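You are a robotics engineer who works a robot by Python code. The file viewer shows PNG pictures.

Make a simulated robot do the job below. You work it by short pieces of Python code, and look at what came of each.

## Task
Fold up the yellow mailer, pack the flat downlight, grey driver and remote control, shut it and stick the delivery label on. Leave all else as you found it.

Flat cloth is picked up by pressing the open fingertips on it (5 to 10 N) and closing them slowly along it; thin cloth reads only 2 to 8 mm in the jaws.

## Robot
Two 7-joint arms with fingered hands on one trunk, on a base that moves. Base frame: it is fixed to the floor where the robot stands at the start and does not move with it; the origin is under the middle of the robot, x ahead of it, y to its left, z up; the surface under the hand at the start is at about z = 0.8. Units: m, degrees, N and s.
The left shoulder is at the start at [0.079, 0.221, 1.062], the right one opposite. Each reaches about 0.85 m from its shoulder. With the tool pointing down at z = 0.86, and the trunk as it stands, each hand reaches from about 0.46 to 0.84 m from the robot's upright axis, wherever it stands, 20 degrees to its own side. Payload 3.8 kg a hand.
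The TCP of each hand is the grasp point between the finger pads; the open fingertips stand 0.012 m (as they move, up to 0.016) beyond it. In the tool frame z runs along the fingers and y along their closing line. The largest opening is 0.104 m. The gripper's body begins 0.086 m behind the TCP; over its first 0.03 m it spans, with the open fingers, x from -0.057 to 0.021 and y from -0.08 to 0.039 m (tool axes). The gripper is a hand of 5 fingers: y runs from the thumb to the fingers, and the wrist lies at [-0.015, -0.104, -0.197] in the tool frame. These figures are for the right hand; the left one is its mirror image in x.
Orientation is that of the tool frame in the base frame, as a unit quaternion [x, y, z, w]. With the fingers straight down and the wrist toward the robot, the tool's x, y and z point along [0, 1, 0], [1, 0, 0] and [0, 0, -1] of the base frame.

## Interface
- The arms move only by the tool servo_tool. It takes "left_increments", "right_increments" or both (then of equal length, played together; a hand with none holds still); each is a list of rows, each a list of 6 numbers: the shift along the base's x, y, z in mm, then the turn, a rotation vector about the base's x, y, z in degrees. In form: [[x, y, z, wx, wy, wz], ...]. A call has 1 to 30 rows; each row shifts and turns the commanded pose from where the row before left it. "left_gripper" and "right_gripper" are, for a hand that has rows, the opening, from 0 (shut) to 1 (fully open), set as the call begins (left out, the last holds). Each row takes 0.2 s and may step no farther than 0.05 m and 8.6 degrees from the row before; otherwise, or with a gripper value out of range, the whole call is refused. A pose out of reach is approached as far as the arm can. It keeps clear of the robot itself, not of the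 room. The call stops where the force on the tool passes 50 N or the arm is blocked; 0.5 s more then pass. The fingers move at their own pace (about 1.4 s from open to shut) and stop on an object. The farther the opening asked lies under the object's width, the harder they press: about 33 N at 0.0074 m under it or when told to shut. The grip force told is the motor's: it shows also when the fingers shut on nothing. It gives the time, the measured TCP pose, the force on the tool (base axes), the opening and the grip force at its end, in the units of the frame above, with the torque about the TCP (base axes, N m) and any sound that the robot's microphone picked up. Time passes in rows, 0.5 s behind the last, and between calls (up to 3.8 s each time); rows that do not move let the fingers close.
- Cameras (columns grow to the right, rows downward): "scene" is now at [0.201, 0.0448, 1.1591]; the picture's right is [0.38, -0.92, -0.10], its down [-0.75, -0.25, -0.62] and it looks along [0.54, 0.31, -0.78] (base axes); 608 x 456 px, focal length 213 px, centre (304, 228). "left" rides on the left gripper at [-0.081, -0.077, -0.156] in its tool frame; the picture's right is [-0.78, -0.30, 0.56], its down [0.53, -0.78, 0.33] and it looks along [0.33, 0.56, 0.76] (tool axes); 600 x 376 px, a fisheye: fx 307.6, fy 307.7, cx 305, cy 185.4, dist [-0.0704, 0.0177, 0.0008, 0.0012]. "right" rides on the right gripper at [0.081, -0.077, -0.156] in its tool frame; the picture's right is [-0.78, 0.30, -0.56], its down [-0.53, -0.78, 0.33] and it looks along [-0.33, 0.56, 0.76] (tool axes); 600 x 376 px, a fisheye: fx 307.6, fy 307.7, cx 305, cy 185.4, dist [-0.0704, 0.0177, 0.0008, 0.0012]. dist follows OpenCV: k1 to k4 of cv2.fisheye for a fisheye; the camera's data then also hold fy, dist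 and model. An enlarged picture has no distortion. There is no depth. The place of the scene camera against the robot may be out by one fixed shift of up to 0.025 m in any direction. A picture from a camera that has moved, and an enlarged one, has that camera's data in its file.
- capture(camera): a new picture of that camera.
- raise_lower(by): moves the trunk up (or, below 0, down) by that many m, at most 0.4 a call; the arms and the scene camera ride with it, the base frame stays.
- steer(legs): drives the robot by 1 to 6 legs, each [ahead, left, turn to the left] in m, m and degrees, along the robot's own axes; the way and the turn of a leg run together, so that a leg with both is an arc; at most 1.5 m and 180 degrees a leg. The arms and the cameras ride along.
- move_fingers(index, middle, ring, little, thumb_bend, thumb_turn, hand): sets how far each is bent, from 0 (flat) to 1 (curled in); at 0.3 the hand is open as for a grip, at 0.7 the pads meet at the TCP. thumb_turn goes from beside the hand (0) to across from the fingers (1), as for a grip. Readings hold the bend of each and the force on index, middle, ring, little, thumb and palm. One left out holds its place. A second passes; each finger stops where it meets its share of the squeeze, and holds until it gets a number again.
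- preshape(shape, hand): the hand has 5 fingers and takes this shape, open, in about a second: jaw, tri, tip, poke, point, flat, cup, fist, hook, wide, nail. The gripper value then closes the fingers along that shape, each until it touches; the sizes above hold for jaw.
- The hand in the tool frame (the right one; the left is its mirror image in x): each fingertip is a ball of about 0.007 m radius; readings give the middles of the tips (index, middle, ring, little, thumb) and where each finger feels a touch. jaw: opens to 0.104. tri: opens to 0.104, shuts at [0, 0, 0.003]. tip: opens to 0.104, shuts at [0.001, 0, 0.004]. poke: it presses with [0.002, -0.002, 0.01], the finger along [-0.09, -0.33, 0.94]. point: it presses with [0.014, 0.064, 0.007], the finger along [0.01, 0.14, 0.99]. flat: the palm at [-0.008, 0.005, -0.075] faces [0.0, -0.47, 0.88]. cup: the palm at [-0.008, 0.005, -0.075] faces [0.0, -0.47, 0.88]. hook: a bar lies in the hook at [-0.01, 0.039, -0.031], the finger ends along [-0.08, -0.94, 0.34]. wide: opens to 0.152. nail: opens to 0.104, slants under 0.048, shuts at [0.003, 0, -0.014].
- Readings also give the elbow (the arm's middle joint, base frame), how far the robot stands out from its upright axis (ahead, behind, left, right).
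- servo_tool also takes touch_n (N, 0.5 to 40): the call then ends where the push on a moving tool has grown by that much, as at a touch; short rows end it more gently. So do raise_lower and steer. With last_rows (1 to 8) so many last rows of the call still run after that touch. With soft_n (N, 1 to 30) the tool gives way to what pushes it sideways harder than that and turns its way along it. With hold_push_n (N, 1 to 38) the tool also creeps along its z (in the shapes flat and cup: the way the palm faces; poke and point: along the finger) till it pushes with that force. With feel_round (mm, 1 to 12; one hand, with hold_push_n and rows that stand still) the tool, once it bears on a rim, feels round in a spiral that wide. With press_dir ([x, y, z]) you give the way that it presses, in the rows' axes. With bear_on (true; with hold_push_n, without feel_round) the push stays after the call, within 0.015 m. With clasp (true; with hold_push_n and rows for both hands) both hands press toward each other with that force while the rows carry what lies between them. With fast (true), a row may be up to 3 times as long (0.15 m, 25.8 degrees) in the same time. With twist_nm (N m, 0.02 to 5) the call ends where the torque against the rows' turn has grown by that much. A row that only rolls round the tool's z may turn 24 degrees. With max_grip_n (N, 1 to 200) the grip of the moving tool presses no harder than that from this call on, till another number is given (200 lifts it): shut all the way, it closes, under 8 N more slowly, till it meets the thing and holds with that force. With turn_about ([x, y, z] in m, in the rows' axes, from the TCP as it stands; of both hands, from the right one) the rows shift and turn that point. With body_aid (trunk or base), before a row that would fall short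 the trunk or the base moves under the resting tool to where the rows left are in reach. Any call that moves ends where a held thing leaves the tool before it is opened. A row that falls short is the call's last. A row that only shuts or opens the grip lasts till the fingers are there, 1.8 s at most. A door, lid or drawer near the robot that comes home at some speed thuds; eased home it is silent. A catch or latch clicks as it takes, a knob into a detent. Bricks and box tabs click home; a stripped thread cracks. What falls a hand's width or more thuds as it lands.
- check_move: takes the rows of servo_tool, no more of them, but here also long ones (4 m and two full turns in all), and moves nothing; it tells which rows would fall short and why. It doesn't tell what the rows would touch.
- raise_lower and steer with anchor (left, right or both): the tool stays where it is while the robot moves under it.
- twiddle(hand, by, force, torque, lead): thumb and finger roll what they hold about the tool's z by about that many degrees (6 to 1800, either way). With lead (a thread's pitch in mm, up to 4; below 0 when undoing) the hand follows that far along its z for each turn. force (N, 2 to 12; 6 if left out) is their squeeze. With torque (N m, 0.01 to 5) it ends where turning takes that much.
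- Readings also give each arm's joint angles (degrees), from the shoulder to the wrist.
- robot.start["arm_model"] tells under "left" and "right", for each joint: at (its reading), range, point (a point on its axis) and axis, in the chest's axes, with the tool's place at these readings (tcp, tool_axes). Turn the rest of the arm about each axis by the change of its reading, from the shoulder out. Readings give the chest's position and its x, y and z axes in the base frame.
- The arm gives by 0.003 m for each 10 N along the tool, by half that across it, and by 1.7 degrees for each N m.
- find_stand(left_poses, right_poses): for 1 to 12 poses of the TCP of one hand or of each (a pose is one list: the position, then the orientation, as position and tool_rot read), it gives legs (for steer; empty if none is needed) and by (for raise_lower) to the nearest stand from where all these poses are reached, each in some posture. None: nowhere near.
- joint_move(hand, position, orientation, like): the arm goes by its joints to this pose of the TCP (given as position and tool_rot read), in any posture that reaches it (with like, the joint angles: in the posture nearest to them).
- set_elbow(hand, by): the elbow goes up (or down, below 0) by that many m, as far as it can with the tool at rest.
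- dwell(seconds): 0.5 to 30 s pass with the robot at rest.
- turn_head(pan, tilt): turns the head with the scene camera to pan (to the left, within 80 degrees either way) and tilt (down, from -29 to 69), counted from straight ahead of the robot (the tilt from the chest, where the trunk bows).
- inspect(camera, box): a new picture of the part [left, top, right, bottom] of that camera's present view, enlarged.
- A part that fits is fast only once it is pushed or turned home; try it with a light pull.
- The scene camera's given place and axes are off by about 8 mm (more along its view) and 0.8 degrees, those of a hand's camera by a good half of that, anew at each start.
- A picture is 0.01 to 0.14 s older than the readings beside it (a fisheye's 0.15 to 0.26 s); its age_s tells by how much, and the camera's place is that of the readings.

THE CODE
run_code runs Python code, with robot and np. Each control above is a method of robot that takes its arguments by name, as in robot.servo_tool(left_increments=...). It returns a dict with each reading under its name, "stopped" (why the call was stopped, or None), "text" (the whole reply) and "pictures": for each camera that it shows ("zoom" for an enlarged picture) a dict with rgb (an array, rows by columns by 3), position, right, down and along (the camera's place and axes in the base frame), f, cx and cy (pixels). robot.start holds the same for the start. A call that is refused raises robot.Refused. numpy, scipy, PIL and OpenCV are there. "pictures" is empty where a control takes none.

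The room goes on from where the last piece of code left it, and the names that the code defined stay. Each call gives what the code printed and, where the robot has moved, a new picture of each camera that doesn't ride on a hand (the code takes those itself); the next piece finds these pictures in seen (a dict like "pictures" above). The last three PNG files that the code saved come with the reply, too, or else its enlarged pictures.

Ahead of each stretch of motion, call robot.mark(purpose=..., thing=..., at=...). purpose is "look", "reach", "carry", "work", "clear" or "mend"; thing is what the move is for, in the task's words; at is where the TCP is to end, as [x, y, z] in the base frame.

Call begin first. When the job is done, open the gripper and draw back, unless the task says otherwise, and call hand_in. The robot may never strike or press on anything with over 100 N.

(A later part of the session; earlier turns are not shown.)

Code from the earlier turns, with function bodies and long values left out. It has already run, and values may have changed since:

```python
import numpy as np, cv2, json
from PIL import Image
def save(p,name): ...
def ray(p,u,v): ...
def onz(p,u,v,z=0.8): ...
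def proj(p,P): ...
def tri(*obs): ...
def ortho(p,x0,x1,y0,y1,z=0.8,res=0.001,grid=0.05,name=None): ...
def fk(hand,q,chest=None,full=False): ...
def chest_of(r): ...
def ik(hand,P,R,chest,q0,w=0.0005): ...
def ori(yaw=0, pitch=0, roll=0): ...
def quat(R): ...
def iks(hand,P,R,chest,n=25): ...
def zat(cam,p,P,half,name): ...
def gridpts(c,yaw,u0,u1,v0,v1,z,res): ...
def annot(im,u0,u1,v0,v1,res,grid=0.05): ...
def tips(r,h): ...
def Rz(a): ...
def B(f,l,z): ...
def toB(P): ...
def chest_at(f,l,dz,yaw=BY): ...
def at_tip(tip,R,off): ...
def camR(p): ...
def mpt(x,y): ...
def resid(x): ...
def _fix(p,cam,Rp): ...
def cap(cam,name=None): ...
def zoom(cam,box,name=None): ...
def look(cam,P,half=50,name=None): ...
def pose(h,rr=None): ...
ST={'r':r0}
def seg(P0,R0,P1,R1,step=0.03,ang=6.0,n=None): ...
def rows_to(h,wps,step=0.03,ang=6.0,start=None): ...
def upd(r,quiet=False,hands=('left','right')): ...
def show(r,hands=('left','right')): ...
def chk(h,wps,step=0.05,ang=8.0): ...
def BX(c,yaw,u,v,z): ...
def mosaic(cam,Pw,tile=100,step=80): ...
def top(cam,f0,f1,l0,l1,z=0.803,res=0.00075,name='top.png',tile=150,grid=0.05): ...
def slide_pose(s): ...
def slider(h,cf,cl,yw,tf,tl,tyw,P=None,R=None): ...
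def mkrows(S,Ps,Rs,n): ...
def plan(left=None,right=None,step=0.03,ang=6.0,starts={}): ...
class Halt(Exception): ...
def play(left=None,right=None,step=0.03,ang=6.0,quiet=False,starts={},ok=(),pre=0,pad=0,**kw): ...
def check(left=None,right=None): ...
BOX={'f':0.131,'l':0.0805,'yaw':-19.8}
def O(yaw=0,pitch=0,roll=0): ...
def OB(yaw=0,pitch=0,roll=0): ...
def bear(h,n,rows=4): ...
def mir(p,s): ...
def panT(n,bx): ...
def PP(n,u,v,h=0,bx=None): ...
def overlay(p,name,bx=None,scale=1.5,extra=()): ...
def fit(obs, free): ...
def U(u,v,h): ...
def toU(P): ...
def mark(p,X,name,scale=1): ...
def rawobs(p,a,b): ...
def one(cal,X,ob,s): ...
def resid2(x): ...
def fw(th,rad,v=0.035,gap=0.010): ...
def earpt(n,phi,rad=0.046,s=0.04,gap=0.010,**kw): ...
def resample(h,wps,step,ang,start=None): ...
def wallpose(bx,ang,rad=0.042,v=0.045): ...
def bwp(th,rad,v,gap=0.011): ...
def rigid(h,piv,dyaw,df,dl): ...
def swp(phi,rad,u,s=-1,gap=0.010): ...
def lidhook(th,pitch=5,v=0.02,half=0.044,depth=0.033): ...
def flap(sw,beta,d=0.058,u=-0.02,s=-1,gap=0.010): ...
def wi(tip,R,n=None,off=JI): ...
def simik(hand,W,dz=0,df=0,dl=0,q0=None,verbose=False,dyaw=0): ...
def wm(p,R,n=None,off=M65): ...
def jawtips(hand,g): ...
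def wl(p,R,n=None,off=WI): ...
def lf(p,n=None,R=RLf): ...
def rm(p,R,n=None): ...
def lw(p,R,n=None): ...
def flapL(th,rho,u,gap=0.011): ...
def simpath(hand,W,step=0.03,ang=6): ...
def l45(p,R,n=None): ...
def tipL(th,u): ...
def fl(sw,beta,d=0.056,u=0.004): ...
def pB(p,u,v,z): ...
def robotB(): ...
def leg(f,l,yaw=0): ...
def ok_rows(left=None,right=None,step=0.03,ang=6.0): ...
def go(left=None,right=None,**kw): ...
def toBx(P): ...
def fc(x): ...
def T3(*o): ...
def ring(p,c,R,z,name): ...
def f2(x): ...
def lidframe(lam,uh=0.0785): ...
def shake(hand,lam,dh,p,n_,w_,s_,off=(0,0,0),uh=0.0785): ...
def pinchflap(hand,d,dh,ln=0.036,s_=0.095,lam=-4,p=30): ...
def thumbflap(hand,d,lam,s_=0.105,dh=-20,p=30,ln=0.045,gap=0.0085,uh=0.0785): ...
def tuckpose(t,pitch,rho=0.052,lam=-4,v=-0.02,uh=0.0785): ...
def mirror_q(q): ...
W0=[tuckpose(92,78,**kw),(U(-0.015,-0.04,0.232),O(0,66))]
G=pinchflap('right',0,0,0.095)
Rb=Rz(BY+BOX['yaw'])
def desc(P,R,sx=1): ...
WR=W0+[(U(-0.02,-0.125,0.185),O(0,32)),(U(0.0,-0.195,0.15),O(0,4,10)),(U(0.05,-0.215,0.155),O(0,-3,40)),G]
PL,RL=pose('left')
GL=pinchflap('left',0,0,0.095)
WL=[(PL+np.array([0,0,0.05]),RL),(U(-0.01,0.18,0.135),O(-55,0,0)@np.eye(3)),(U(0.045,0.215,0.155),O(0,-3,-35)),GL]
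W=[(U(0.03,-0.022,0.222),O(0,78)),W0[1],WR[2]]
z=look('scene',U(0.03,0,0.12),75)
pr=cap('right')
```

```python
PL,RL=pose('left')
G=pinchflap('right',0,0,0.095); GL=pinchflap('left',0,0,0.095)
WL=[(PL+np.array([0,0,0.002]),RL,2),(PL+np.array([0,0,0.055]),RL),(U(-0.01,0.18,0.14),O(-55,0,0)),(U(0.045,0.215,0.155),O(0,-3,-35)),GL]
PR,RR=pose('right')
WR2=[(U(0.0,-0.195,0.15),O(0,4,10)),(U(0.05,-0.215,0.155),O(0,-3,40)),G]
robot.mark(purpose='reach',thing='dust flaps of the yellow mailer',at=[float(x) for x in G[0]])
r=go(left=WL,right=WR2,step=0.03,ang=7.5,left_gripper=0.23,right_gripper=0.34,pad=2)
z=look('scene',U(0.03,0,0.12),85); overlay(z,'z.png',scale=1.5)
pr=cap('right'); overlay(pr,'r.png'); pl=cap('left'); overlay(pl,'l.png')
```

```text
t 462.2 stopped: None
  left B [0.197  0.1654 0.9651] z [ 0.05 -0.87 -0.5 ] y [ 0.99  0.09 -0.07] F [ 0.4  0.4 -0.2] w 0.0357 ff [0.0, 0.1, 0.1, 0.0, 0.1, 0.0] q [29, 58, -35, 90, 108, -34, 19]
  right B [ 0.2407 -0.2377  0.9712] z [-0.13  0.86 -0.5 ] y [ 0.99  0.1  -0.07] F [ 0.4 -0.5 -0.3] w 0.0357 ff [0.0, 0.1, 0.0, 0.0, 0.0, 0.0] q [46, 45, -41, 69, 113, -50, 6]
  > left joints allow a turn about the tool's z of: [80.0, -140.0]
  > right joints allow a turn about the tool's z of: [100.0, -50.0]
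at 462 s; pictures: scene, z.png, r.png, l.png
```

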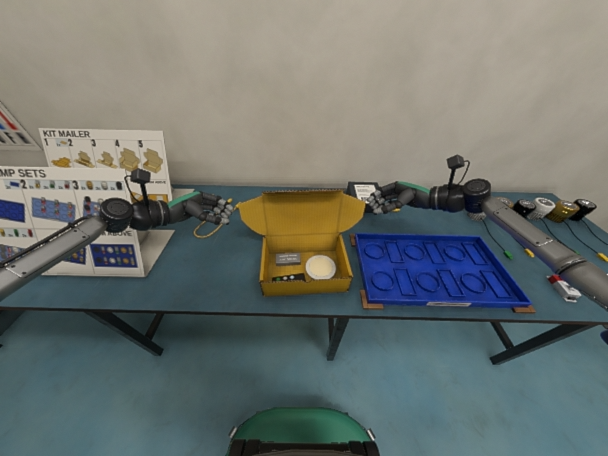

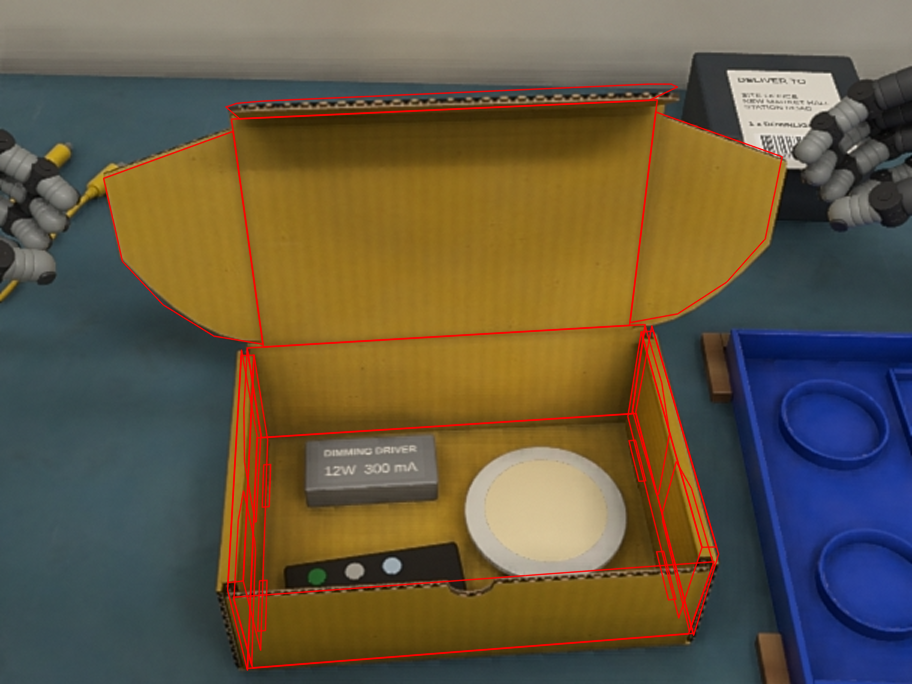

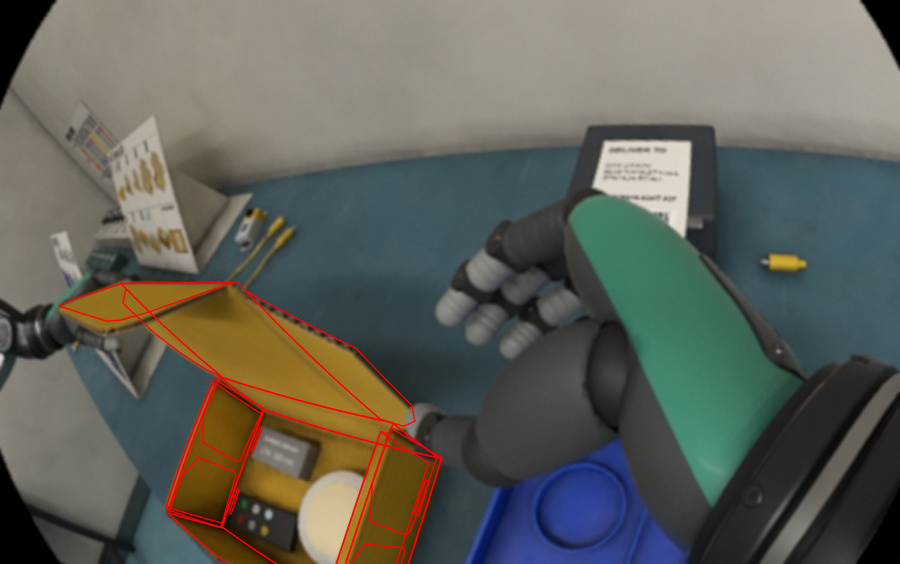

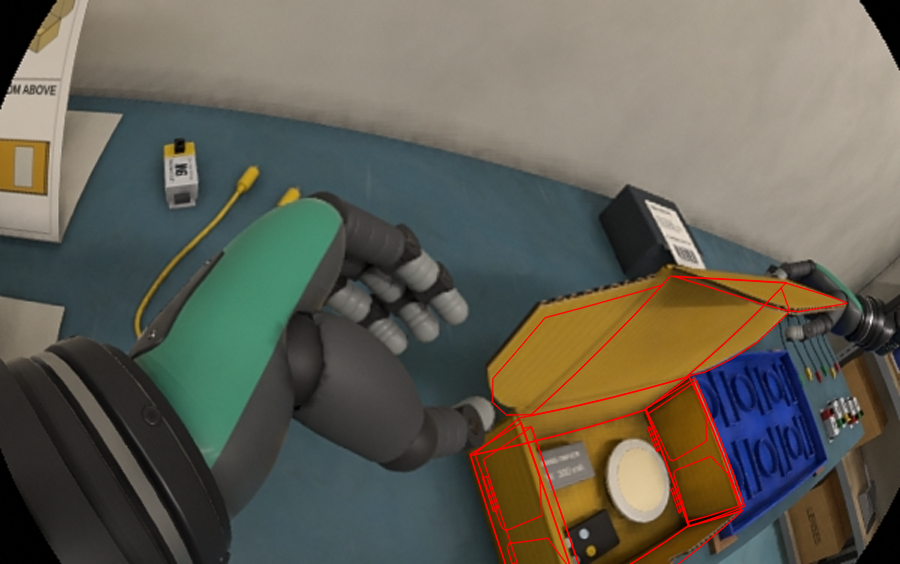

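```python
Pl=B(0.47,-0.28,0.87)
LZ={'scene':look('scene',Pl,26,'a.png'),'left':look('left',Pl,50,'b.png'),'right':look('right',Pl,62,'c.png')}
PRE={'scene':z,'left':pl,'right':pr}
for k,v in LZ.items(): print(k,v['rgb'].shape,toBx(v['position']))
```

```text
scene (456, 608, 3) [-0.2311 -0.0436  1.3471]
left (600, 600, 3) [0.1211 0.2563 1.1218]
right (600, 600, 3) [ 0.1904 -0.3384  1.1225]
at 462 s; pictures: a.png, b.png, c.png
```

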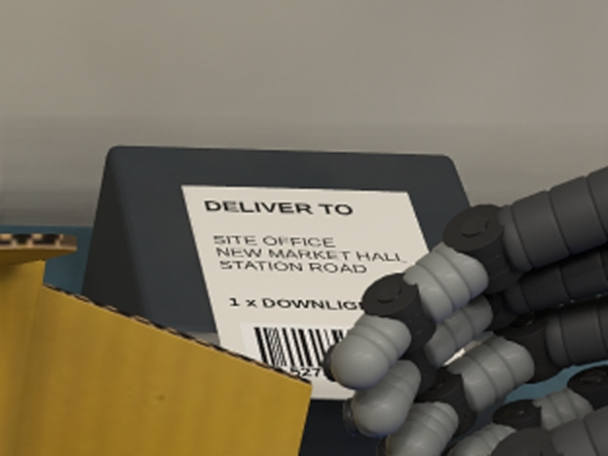

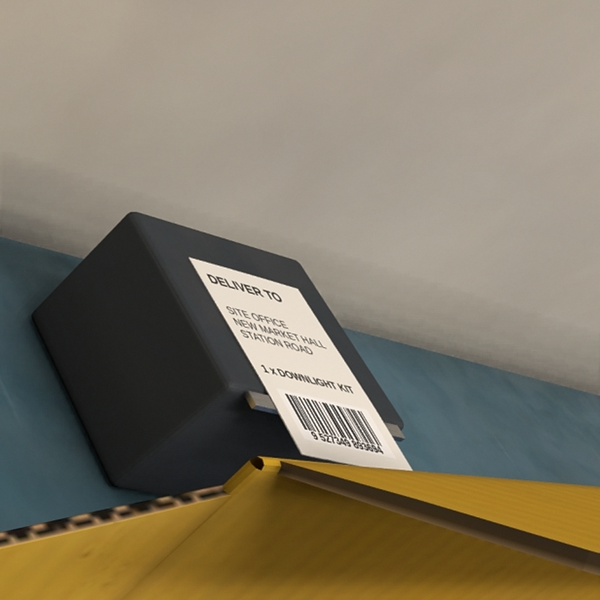

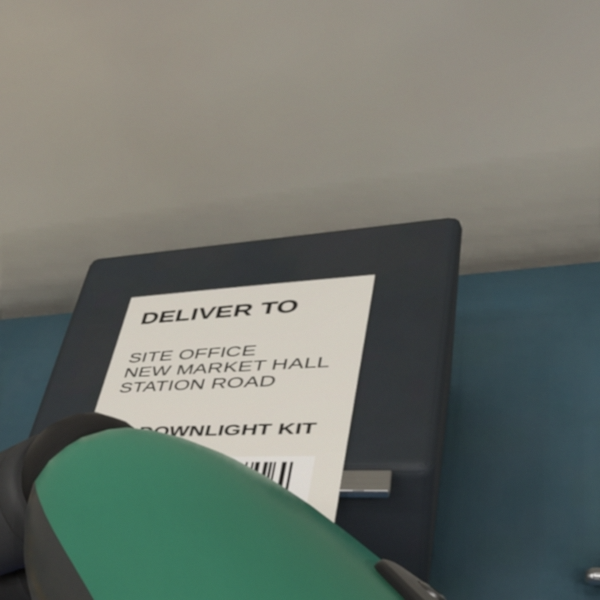

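```python
s_,l_,r_=LZ['scene'],LZ['left'],LZ['right']
print('label back-left',T3((s_,181,185.5),(l_,188.5,257),(r_,131,297)))
print('label back-right',T3((s_,407,192),(l_,290.5,286),(r_,375,274.5)))
print('disp back-left',T3((s_,110,147),(l_,133,212),(r_,93,260)))
print('disp back-right',T3((s_,450,155),(l_,298,261),(r_,460,219)))
print('bar right end',T3((l_,402,427),(r_,391,470)))
FZ={}
for h,pn,sg in (('left','dfL',1),('right','dfR',-1)):
    FZ[h]=look(h,PP(pn,0.24,0.15*sg),70,h[0]+'.png')
    overlay(FZ[h],h[0]+'.png',scale=1.2)
```

```text
label back-left (array([ 0.4945, -0.2389,  0.8753]), [0.0034, 0.0033, 0.0004])
label back-right (array([ 0.497 , -0.3161,  0.8728]), [0.0039, 0.0037, 0.0008])
disp back-left (array([ 0.5203, -0.2189,  0.8737]), [0.0035, 0.0033, 0.0002])
disp back-right (array([ 0.5197, -0.3372,  0.8731]), [0.0037, 0.0036, 0.0001])
bar right end (array([ 0.4099, -0.3263,  0.8773]), [0.001, 0.001])
at 462 s; pictures: l.png, r.png
```

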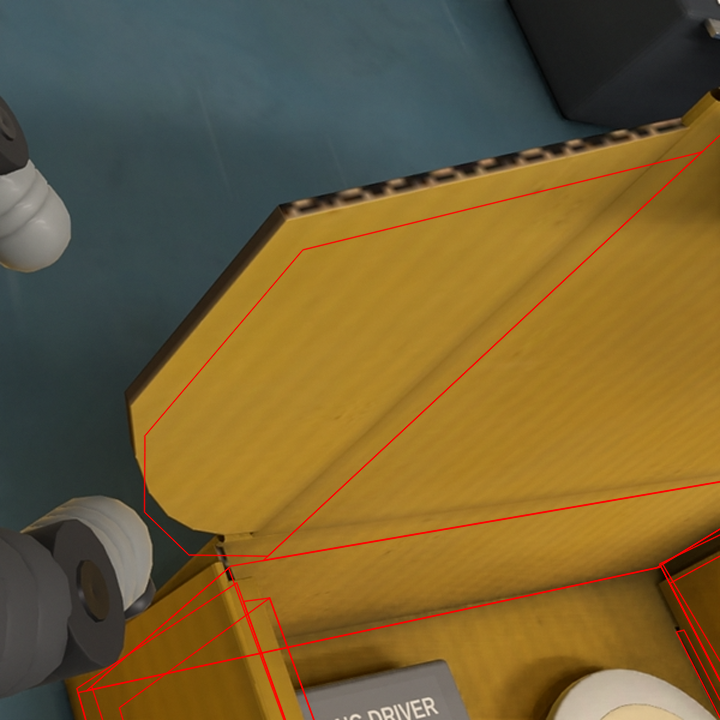

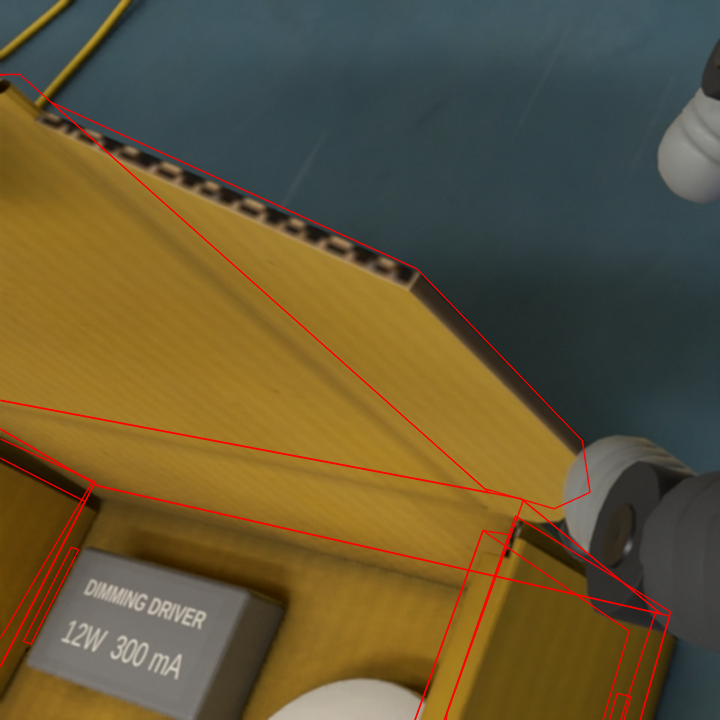

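```python
for h,pts in (('left',[(284,211),(129,399),(688,122)]),('right',[(416,280),(580,450),(42,112)])):
    sg=1 if h=='left' else -1; pn='df'+h[0].upper()
    for (a,b),m in zip(pts,[(0.263,0.17),(0.212,0.17),(0.286,0.104)]):
        M=PP(pn,m[0],m[1]*sg)
        o,d=ray(FZ[h],a/1.2,b/1.2)
        X=onz(FZ[h],a/1.2,b/1.2,M[2])
        vv=Rb[:,1]; X2=o+d*((M-o)@vv)/(d@vv)
        print(h,m,'model',toU(M).round(4),'on h',toU(X).round(4),'on v',toU(X2).round(4))
    print(proj(FZ[h],tips(ST['r'],h))*1.2)
    print(toU(tips(ST['r'],h)).round(4))
    print('pinch at',toU(pinchflap(h,0,0)[0]))
```

```text
left (0.263, 0.17) model [0.0925 0.17   0.1876] on h [0.099  0.1704 0.1876] on v [0.0992 0.17   0.1872]
left (0.212, 0.17) model [0.0869 0.17   0.1369] on h [0.0936 0.1707 0.1369] on v [0.094 0.17  0.136]
left (0.286, 0.104) model [0.095  0.104  0.2105] on h [0.1007 0.1027 0.2105] on v [0.1002 0.104  0.2112]
[[  28.6014  256.4004]
 [ -50.9315  305.6069]
 [-148.4111  348.0562]
 [-269.216   364.817 ]
 [ 106.3672  581.7301]]
[[0.107  0.1984 0.1625]
 [0.1065 0.206  0.1488]
 [0.1065 0.2178 0.1362]
 [0.1081 0.2351 0.1297]
 [0.0577 0.2022 0.1627]]
pinch at [0.0852 0.1426 0.1683]
right (0.263, 0.17) model [ 0.0819 -0.1691  0.1888] on h [ 0.0803 -0.1698  0.1888] on v [ 0.0806 -0.1691  0.188 ]
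right (0.212, 0.17) model [ 0.0764 -0.1691  0.1381] on h [ 0.0748 -0.1694  0.1381] on v [ 0.0749 -0.1691  0.1377]
right (0.286, 0.104) model [ 0.095  -0.104   0.2105] on h [ 0.0931 -0.1034  0.2105] on v [ 0.0929 -0.104   0.2108]
[[ 696.2656  165.4609]
 [ 778.8355  216.6319]
 [ 881.2395  267.4307]
 [1002.7512  286.2772]
 [ 615.707   503.6416]]
[[ 0.1109 -0.1948  0.1689]
 [ 0.11   -0.2032  0.1555]
 [ 0.109  -0.2158  0.1422]
 [ 0.11   -0.2335  0.1365]
 [ 0.0605 -0.1987  0.1683]]
pinch at [ 0.0852 -0.1426  0.1683]
at 462 s; pictures: none, as the robot has not moved
```

```python
OFF={'left':0.009,'right':0.003}
def pf(h,d,dh,*a,k=1,**kw_):
    P,R=pinchflap(h,d,dh,*a,**kw_); return P+Rb[:,0]*OFF[h]*k,R
WL=[pf('left',0,0,0.075),pf('left',0,4)]; WR=[pf('right',5,4,0.075),pf('right',9,12)]
robot.mark(purpose='reach',thing='dust flaps of the yellow mailer',at=[float(x) for x in WR[-1][0]])
r=go(left=WL,right=WR,step=0.018,ang=5)
r=upd(robot.servo_tool(left_increments=[[0]*6],right_increments=[[0]*6],left_gripper=0,right_gripper=0,max_grip_n=22))
z=look('scene',U(0.03,0,0.12),85); overlay(z,'z.png',scale=1.5)
pr=cap('right'); overlay(pr,'r.png'); pl=cap('left'); overlay(pl,'l.png')
```

```text
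t 464.2 stopped: None
  left B [0.2157 0.1059 0.9697] z [ 0.12 -0.86 -0.49] y [ 0.98  0.17 -0.07] F [ 0.1  0.3 -0.8] w 0.0357 ff [0.0, 0.0, 0.0, 0.0, 0.1, 0.0] q [36, 54, -45, 95, 86, -26, 46]
  right B [ 0.2318 -0.1786  0.972 ] z [ 0.06  0.86 -0.51] y [ 0.99 -0.1  -0.07] F [ 0.  -0.5 -0.2] w 0.0357 ff [0.0, 0.0, 0.0, 0.1, 0.1, 0.0] q [46, 51, -53, 89, 93, -27, 40]
  > left joints allow a turn about the tool's z of: [0.0, -140.0]
  > right joints allow a turn about the tool's z of: [120.0, 0.0]
t 467.4 stopped: None
  left B [0.215  0.106  0.9701] z [ 0.11 -0.86 -0.5 ] y [ 0.98  0.17 -0.07] F [ 0.2 -0.9 -0.4] w 0.0003 ff [12.2, 2.9, 2.6, 0.4, 17.8, 0.0] q [37, 54, -45, 95, 86, -26, 46]
  right B [ 0.2319 -0.1786  0.972 ] z [ 0.05  0.86 -0.51] y [ 0.99 -0.1  -0.07] F [ 0.1 -0.1 -0.5] w 0.0 ff [11.1, 8.3, 1.8, 0.5, 21.5, 0.1] q [46, 51, -53, 89, 93, -27, 39]
  > left joints allow a turn about the tool's z of: [0.0, -140.0]
  > right joints allow a turn about the tool's z of: [120.0, 0.0]
at 468 s; pictures: scene, z.png, r.png, l.png
```

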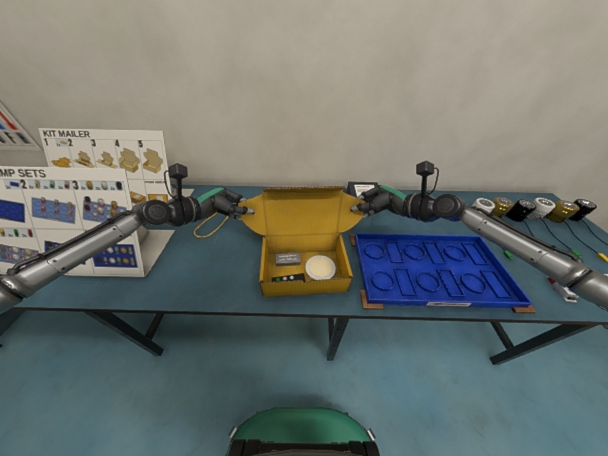

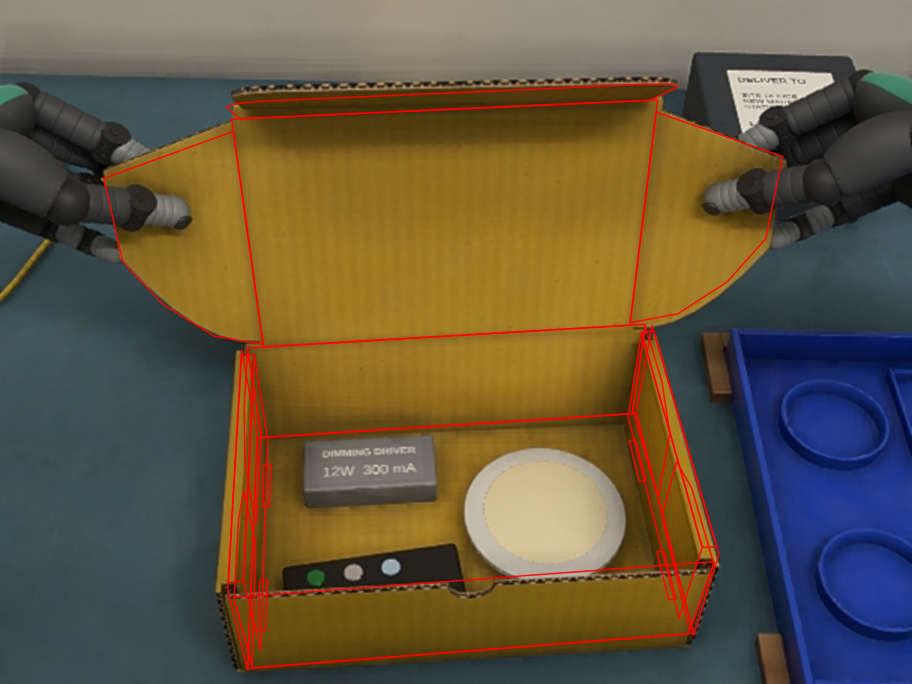

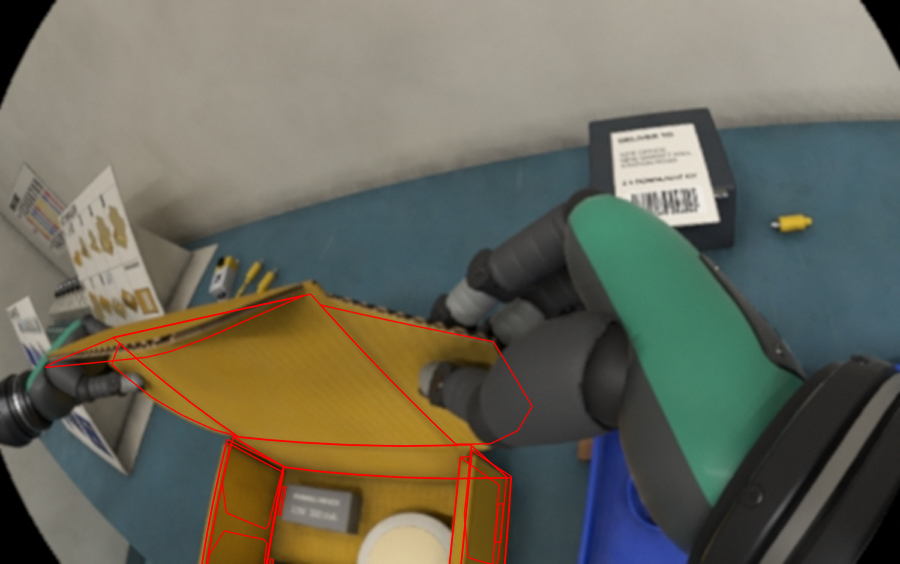

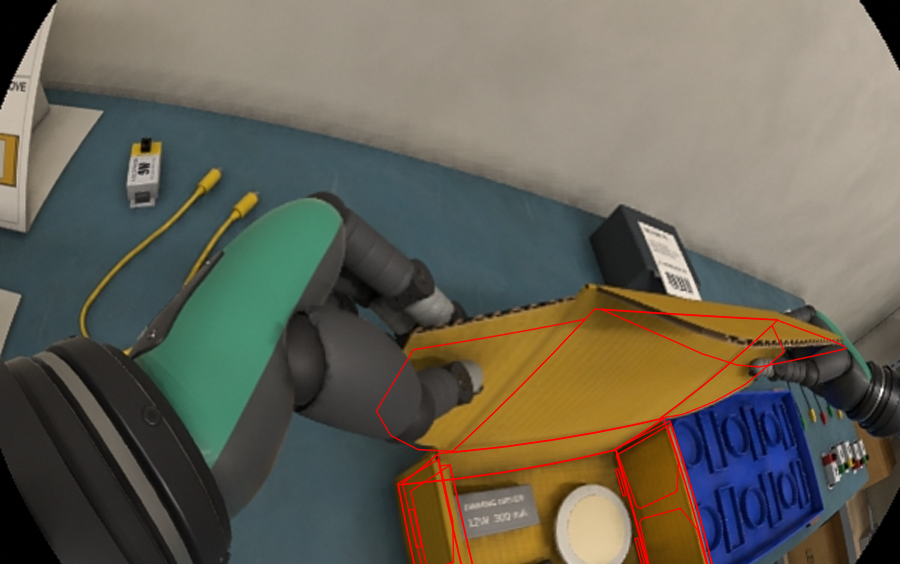

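```python
LZ2={'left':look('left',Pl,50,'b.png'),'right':look('right',Pl,62,'c.png')}
ARC={h:[pf(h,d,dh) for d,dh in ((18,26),(32,42),(46,50),(60,55),(74,59))] for h in ('left','right')}
for h in ARC:
    print(h); o=simik(h,simpath(h,ARC[h],0.02,6),verbose=True)
check(ARC['left'],ARC['right'])
print(ST['r']['left_elbow'],ST['r']['right_elbow'])
```

```text
left
[[ 32  54 -41 100  67 -26  64   0   0]
 [ 25  51 -34 104  49 -30  79   0   0]
 [ 20  47 -28 109  35 -36  89   0   0]
 [ 16  43 -25 112  24 -41  96   0   0]
 [ 13  38 -23 115  14 -47 101   0   0]
 [ 12  34 -23 117   5 -52 106   0   0]
 [ 11  30 -23 118  -3 -58 110   0   0]
 [ 10  26 -25 119 -12 -63 113   0   0]
 [ 10  21 -27 119 -20 -69 117   0   0]
 [ 11  17 -30 118 -28 -74 120   0   0]]
right
[[ 42  52 -51  95  72 -25  60   0   0]
 [ 35  50 -44 100  52 -29  78   0   0]
 [ 29  47 -37 104  37 -34  90   0   0]
 [ 24  43 -33 108  24 -40  98   0   0]
 [ 21  39 -31 111  14 -47 105   0   0]
 [ 19  35 -31 113   4 -53 110   0   0]
 [ 18  30 -31 115  -5 -60 115   0   0]
 [ 17  25 -34 116 -14 -67 119   0   0]]
every row is in reach
[-0.0041, 0.3609, 1.0943] [0.1588, -0.5059, 1.1004]
at 468 s; pictures: scene, b.png, c.png
```

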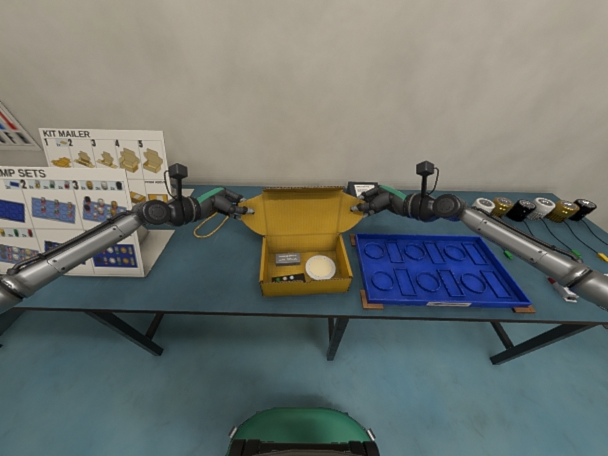

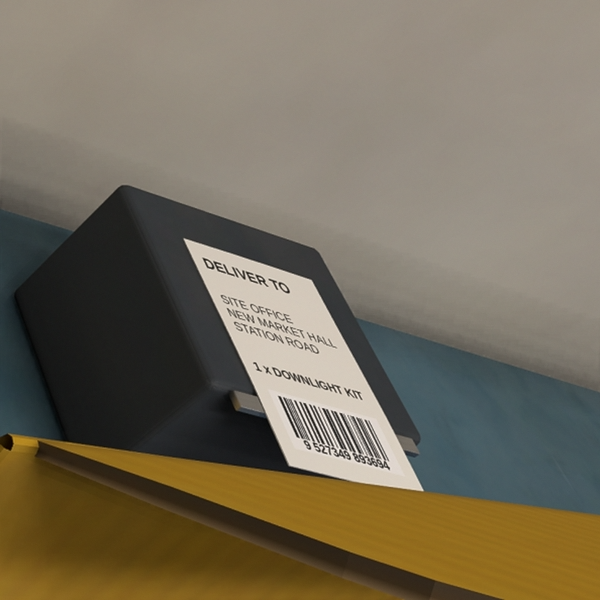

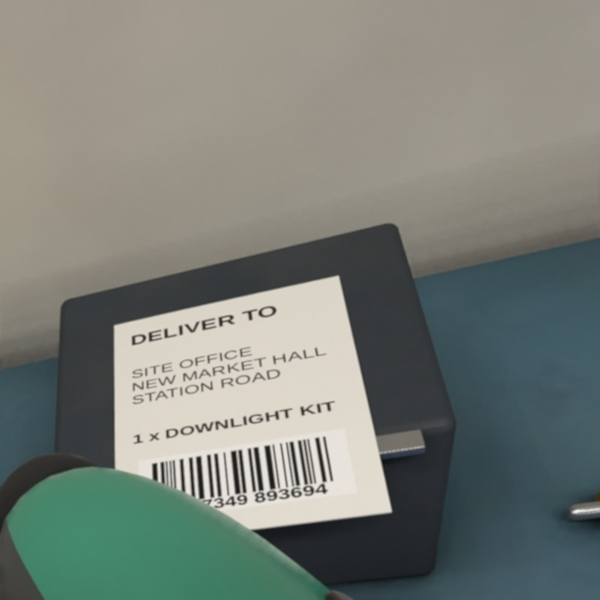

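```python
A1={h:[ARC[h][0]+(5,),ARC[h][1]+(4,),ARC[h][2]+(3,)] for h in ARC}
robot.mark(purpose='work',thing='dust flaps of the yellow mailer',at=[float(x) for x in ARC['right'][-1][0]])
r=go(left=A1['left'],right=A1['right'],pad=1)
BOX['dfL']=BOX['dfR']=46
z=look('scene',U(0.03,0,0.12),85); overlay(z,'z.png',scale=1.5)
pr=cap('right'); overlay(pr,'r.png'); pl=cap('left'); overlay(pl,'l.png')
```

```text
t 470.4 stopped: None
  left B [0.1877 0.0902 0.9745] z [ 0.68 -0.49 -0.55] y [ 0.56  0.83 -0.04] F [0.1 1.8 0.3] w 0.0004 ff [11.3, 3.6, 3.6, 2.4, 18.3, 0.0] q [14, 30, -31, 119, -14, -67, 121]
  right B [ 0.2079 -0.1699  0.9759] z [ 0.57  0.61 -0.55] y [ 0.71 -0.7  -0.04] F [-0.6 -1.4  2.7] w 0.0 ff [9.0, 8.6, 2.7, 3.0, 22.5, 0.0] q [24, 40, -38, 115, 0, -57, 121]
  > left joints allow a turn about the tool's z of: [340.0, -110.0]
  > right joints allow a turn about the tool's z of: [120.0, -340.0]
at 470 s; pictures: scene, z.png, r.png, l.png
```

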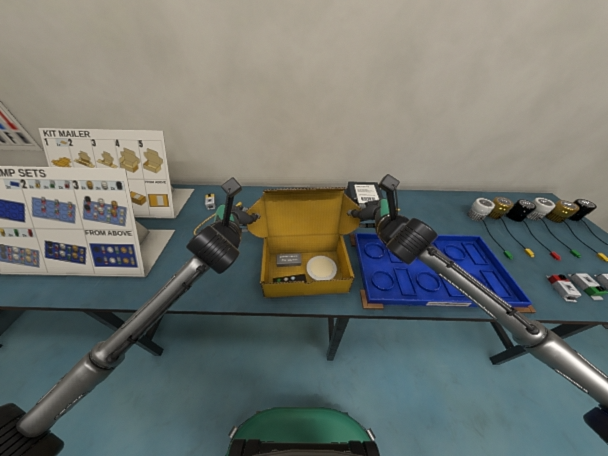

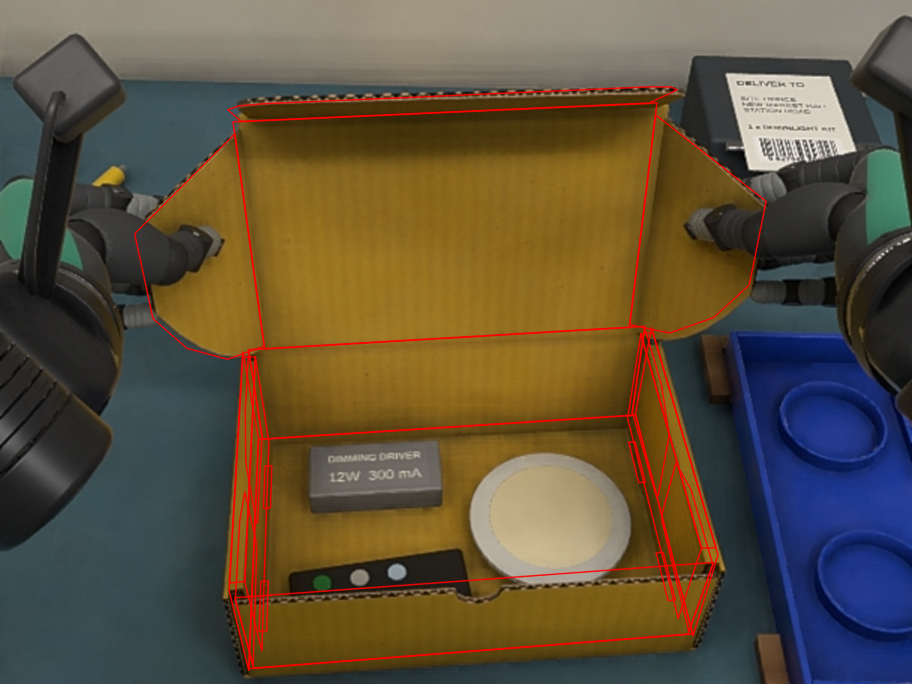

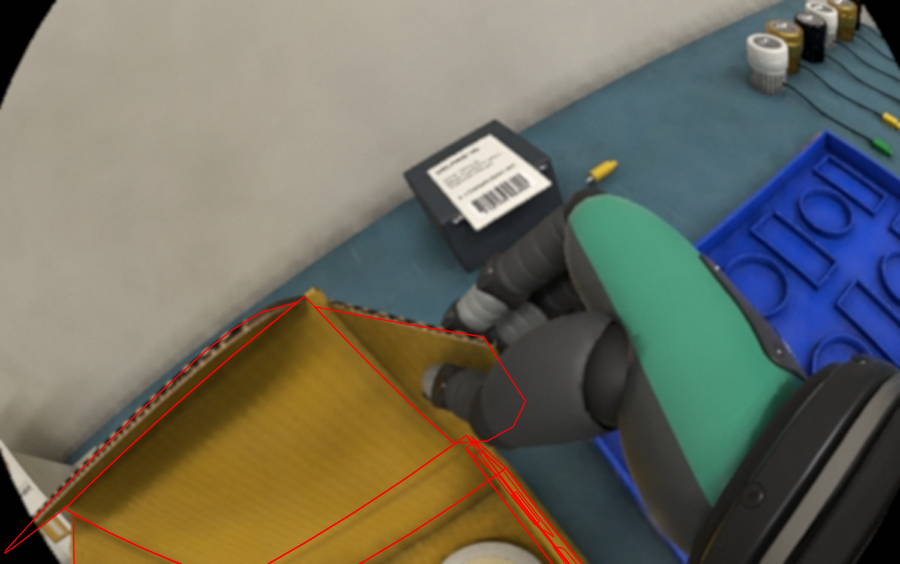

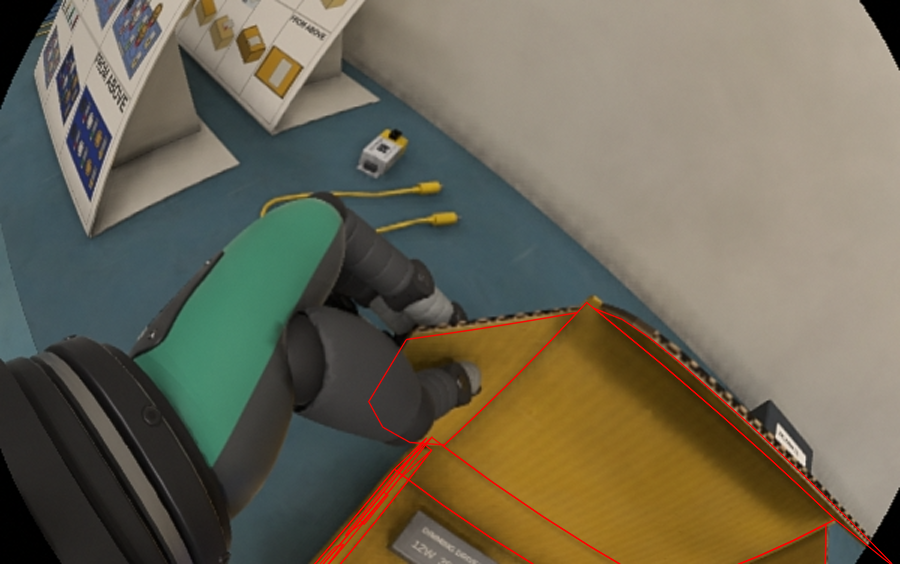

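```python
LZ3=look('right',Pl,62,'c.png')
A2={h:[ARC[h][3]+(3,),ARC[h][4]+(3,)] for h in ARC}
r=go(left=A2['left'],right=A2['right'],pad=1)
print(toBx(r['left_elbow']),toBx(r['right_elbow']))
BOX['dfL']=BOX['dfR']=74
z=look('scene',U(0.03,0,0.12),85); overlay(z,'z.png',scale=1.5)
pr=cap('right'); overlay(pr,'r.png',scale=1.2); pl=cap('left'); overlay(pl,'l.png',scale=1.2)
Image.fromarray(np.vstack([np.array(Image.open('l.png')),np.array(Image.open('r.png'))])).save('lr.png')
import os
for f_ in ('c.png','z.png','lr.png'): Image.open(f_).copy().save(f_)
```

```text
t 472.3 stopped: None
  left B [0.1795 0.0761 0.9744] z [ 0.75 -0.36 -0.55] y [ 0.42  0.91 -0.03] F [ 0.4  5.3 -0.7] w 0.0002 ff [16.4, 3.6, 1.6, 0.0, 16.7, 0.0] q [15, 22, -35, 118, -26, -78, 126]
  right B [ 0.1985 -0.158   0.9748] z [ 0.66  0.51 -0.55] y [ 0.59 -0.81 -0.04] F [-1.  -6.5  4.7] w 0.0 ff [14.0, 10.0, 0.8, 0.0, 20.1, 0.0] q [22, 32, -40, 116, -12, -68, 127]
  > left joints allow a turn about the tool's z of: [190.0, -90.0]
  > right joints allow a turn about the tool's z of: [110.0, -70.0]
[-0.2541  0.2664  0.9723] [-0.2272 -0.4078  1.0018]
at 472 s; pictures: scene, c.png, z.png, lr.png
```

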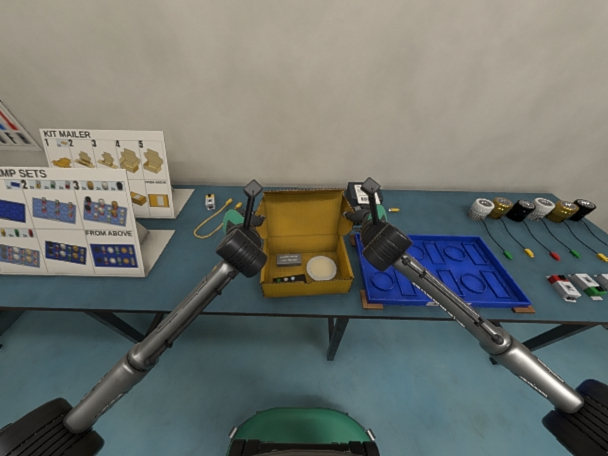

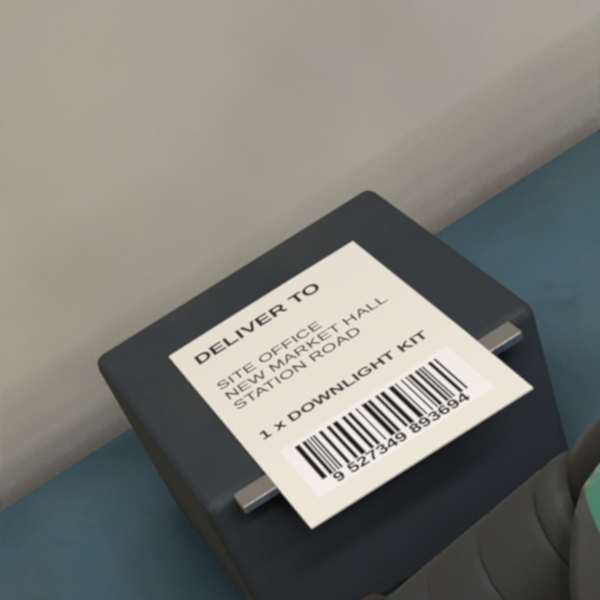

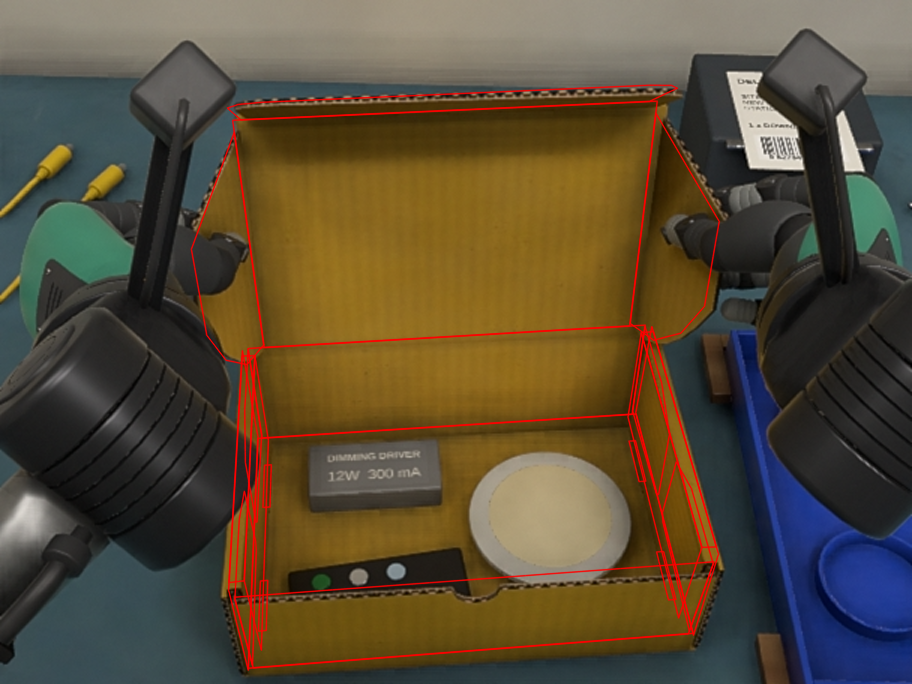

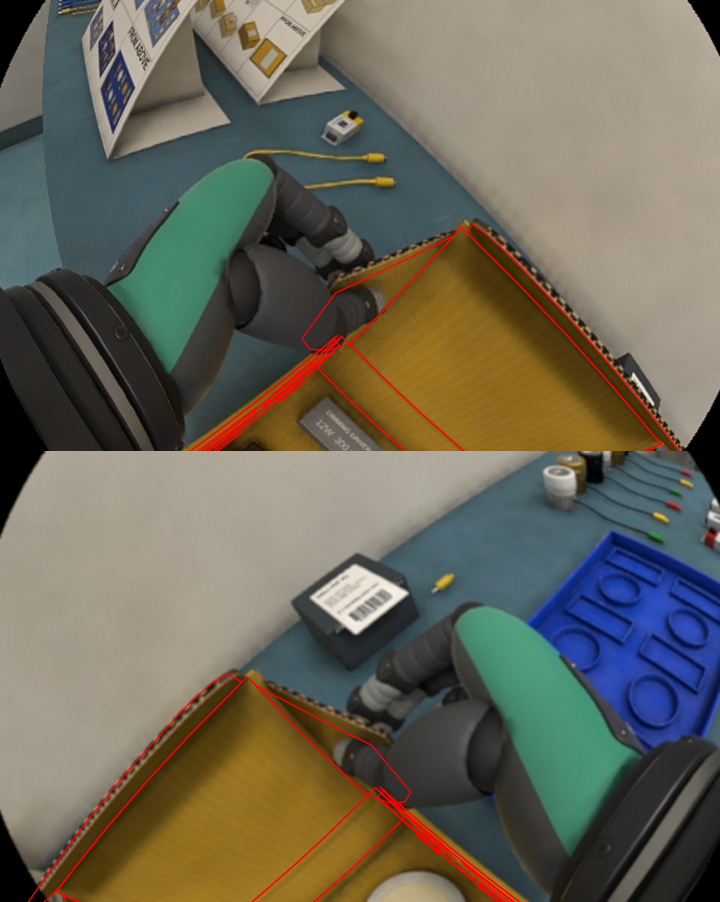

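```python
A3={h:[pf(h,81,61)+(2,),pf(h,88,63)+(2,)] for h in ARC}
r=go(left=A3['left'],right=A3['right'],pad=1)
BOX['dfL']=BOX['dfR']=82
z=look('scene',U(0.03,0,0.12),85); overlay(z,'z.png',scale=1.5)
def both(name='lr.png',scale=1.2):
    global pl,pr
    pr=cap('right'); overlay(pr,'_r.png',scale=scale); pl=cap('left'); overlay(pl,'_l.png',scale=scale)
    im=np.vstack([np.array(Image.open('_l.png')),np.array(Image.open('_r.png'))]); os.remove('_l.png'); os.remove('_r.png'); Image.fromarray(im).save(name)
both()
print(toU(tips(r,'left')).round(4),toU(tips(r,'right')).round(4))
```

```text
t 473.4 stopped: None
  left B [0.1792 0.0676 0.973 ] z [ 0.78 -0.31 -0.55] y [ 0.35  0.94 -0.03] F [-0.9 10.  -0.9] w 0.0002 ff [21.6, 5.3, 0.8, 0.0, 17.3, 0.0] q [16, 18, -37, 116, -31, -81, 128]
  right B [ 0.196  -0.1499  0.9737] z [ 0.69  0.46 -0.55] y [ 0.54 -0.84 -0.03] F [ -0.3 -10.5   8.3] w 0.0 ff [18.0, 13.3, 0.7, 0.1, 22.0, 0.1] q [23, 29, -42, 115, -17, -74, 129]
  > left joints allow a turn about the tool's z of: [190.0, -70.0]
  > right joints allow a turn about the tool's z of: [120.0, -200.0]
[[0.0642 0.1106 0.1726]
 [0.0541 0.1138 0.1597]
 [0.0416 0.1165 0.1476]
 [0.0263 0.1238 0.1412]
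 [0.0543 0.1004 0.1694]] [[ 0.0595 -0.1138  0.172 ]
 [ 0.0472 -0.1158  0.1577]
 [ 0.0368 -0.1186  0.1486]
 [ 0.0199 -0.1255  0.1434]
 [ 0.05   -0.1032  0.1702]]
at 473 s; pictures: scene, z.png, lr.png
```

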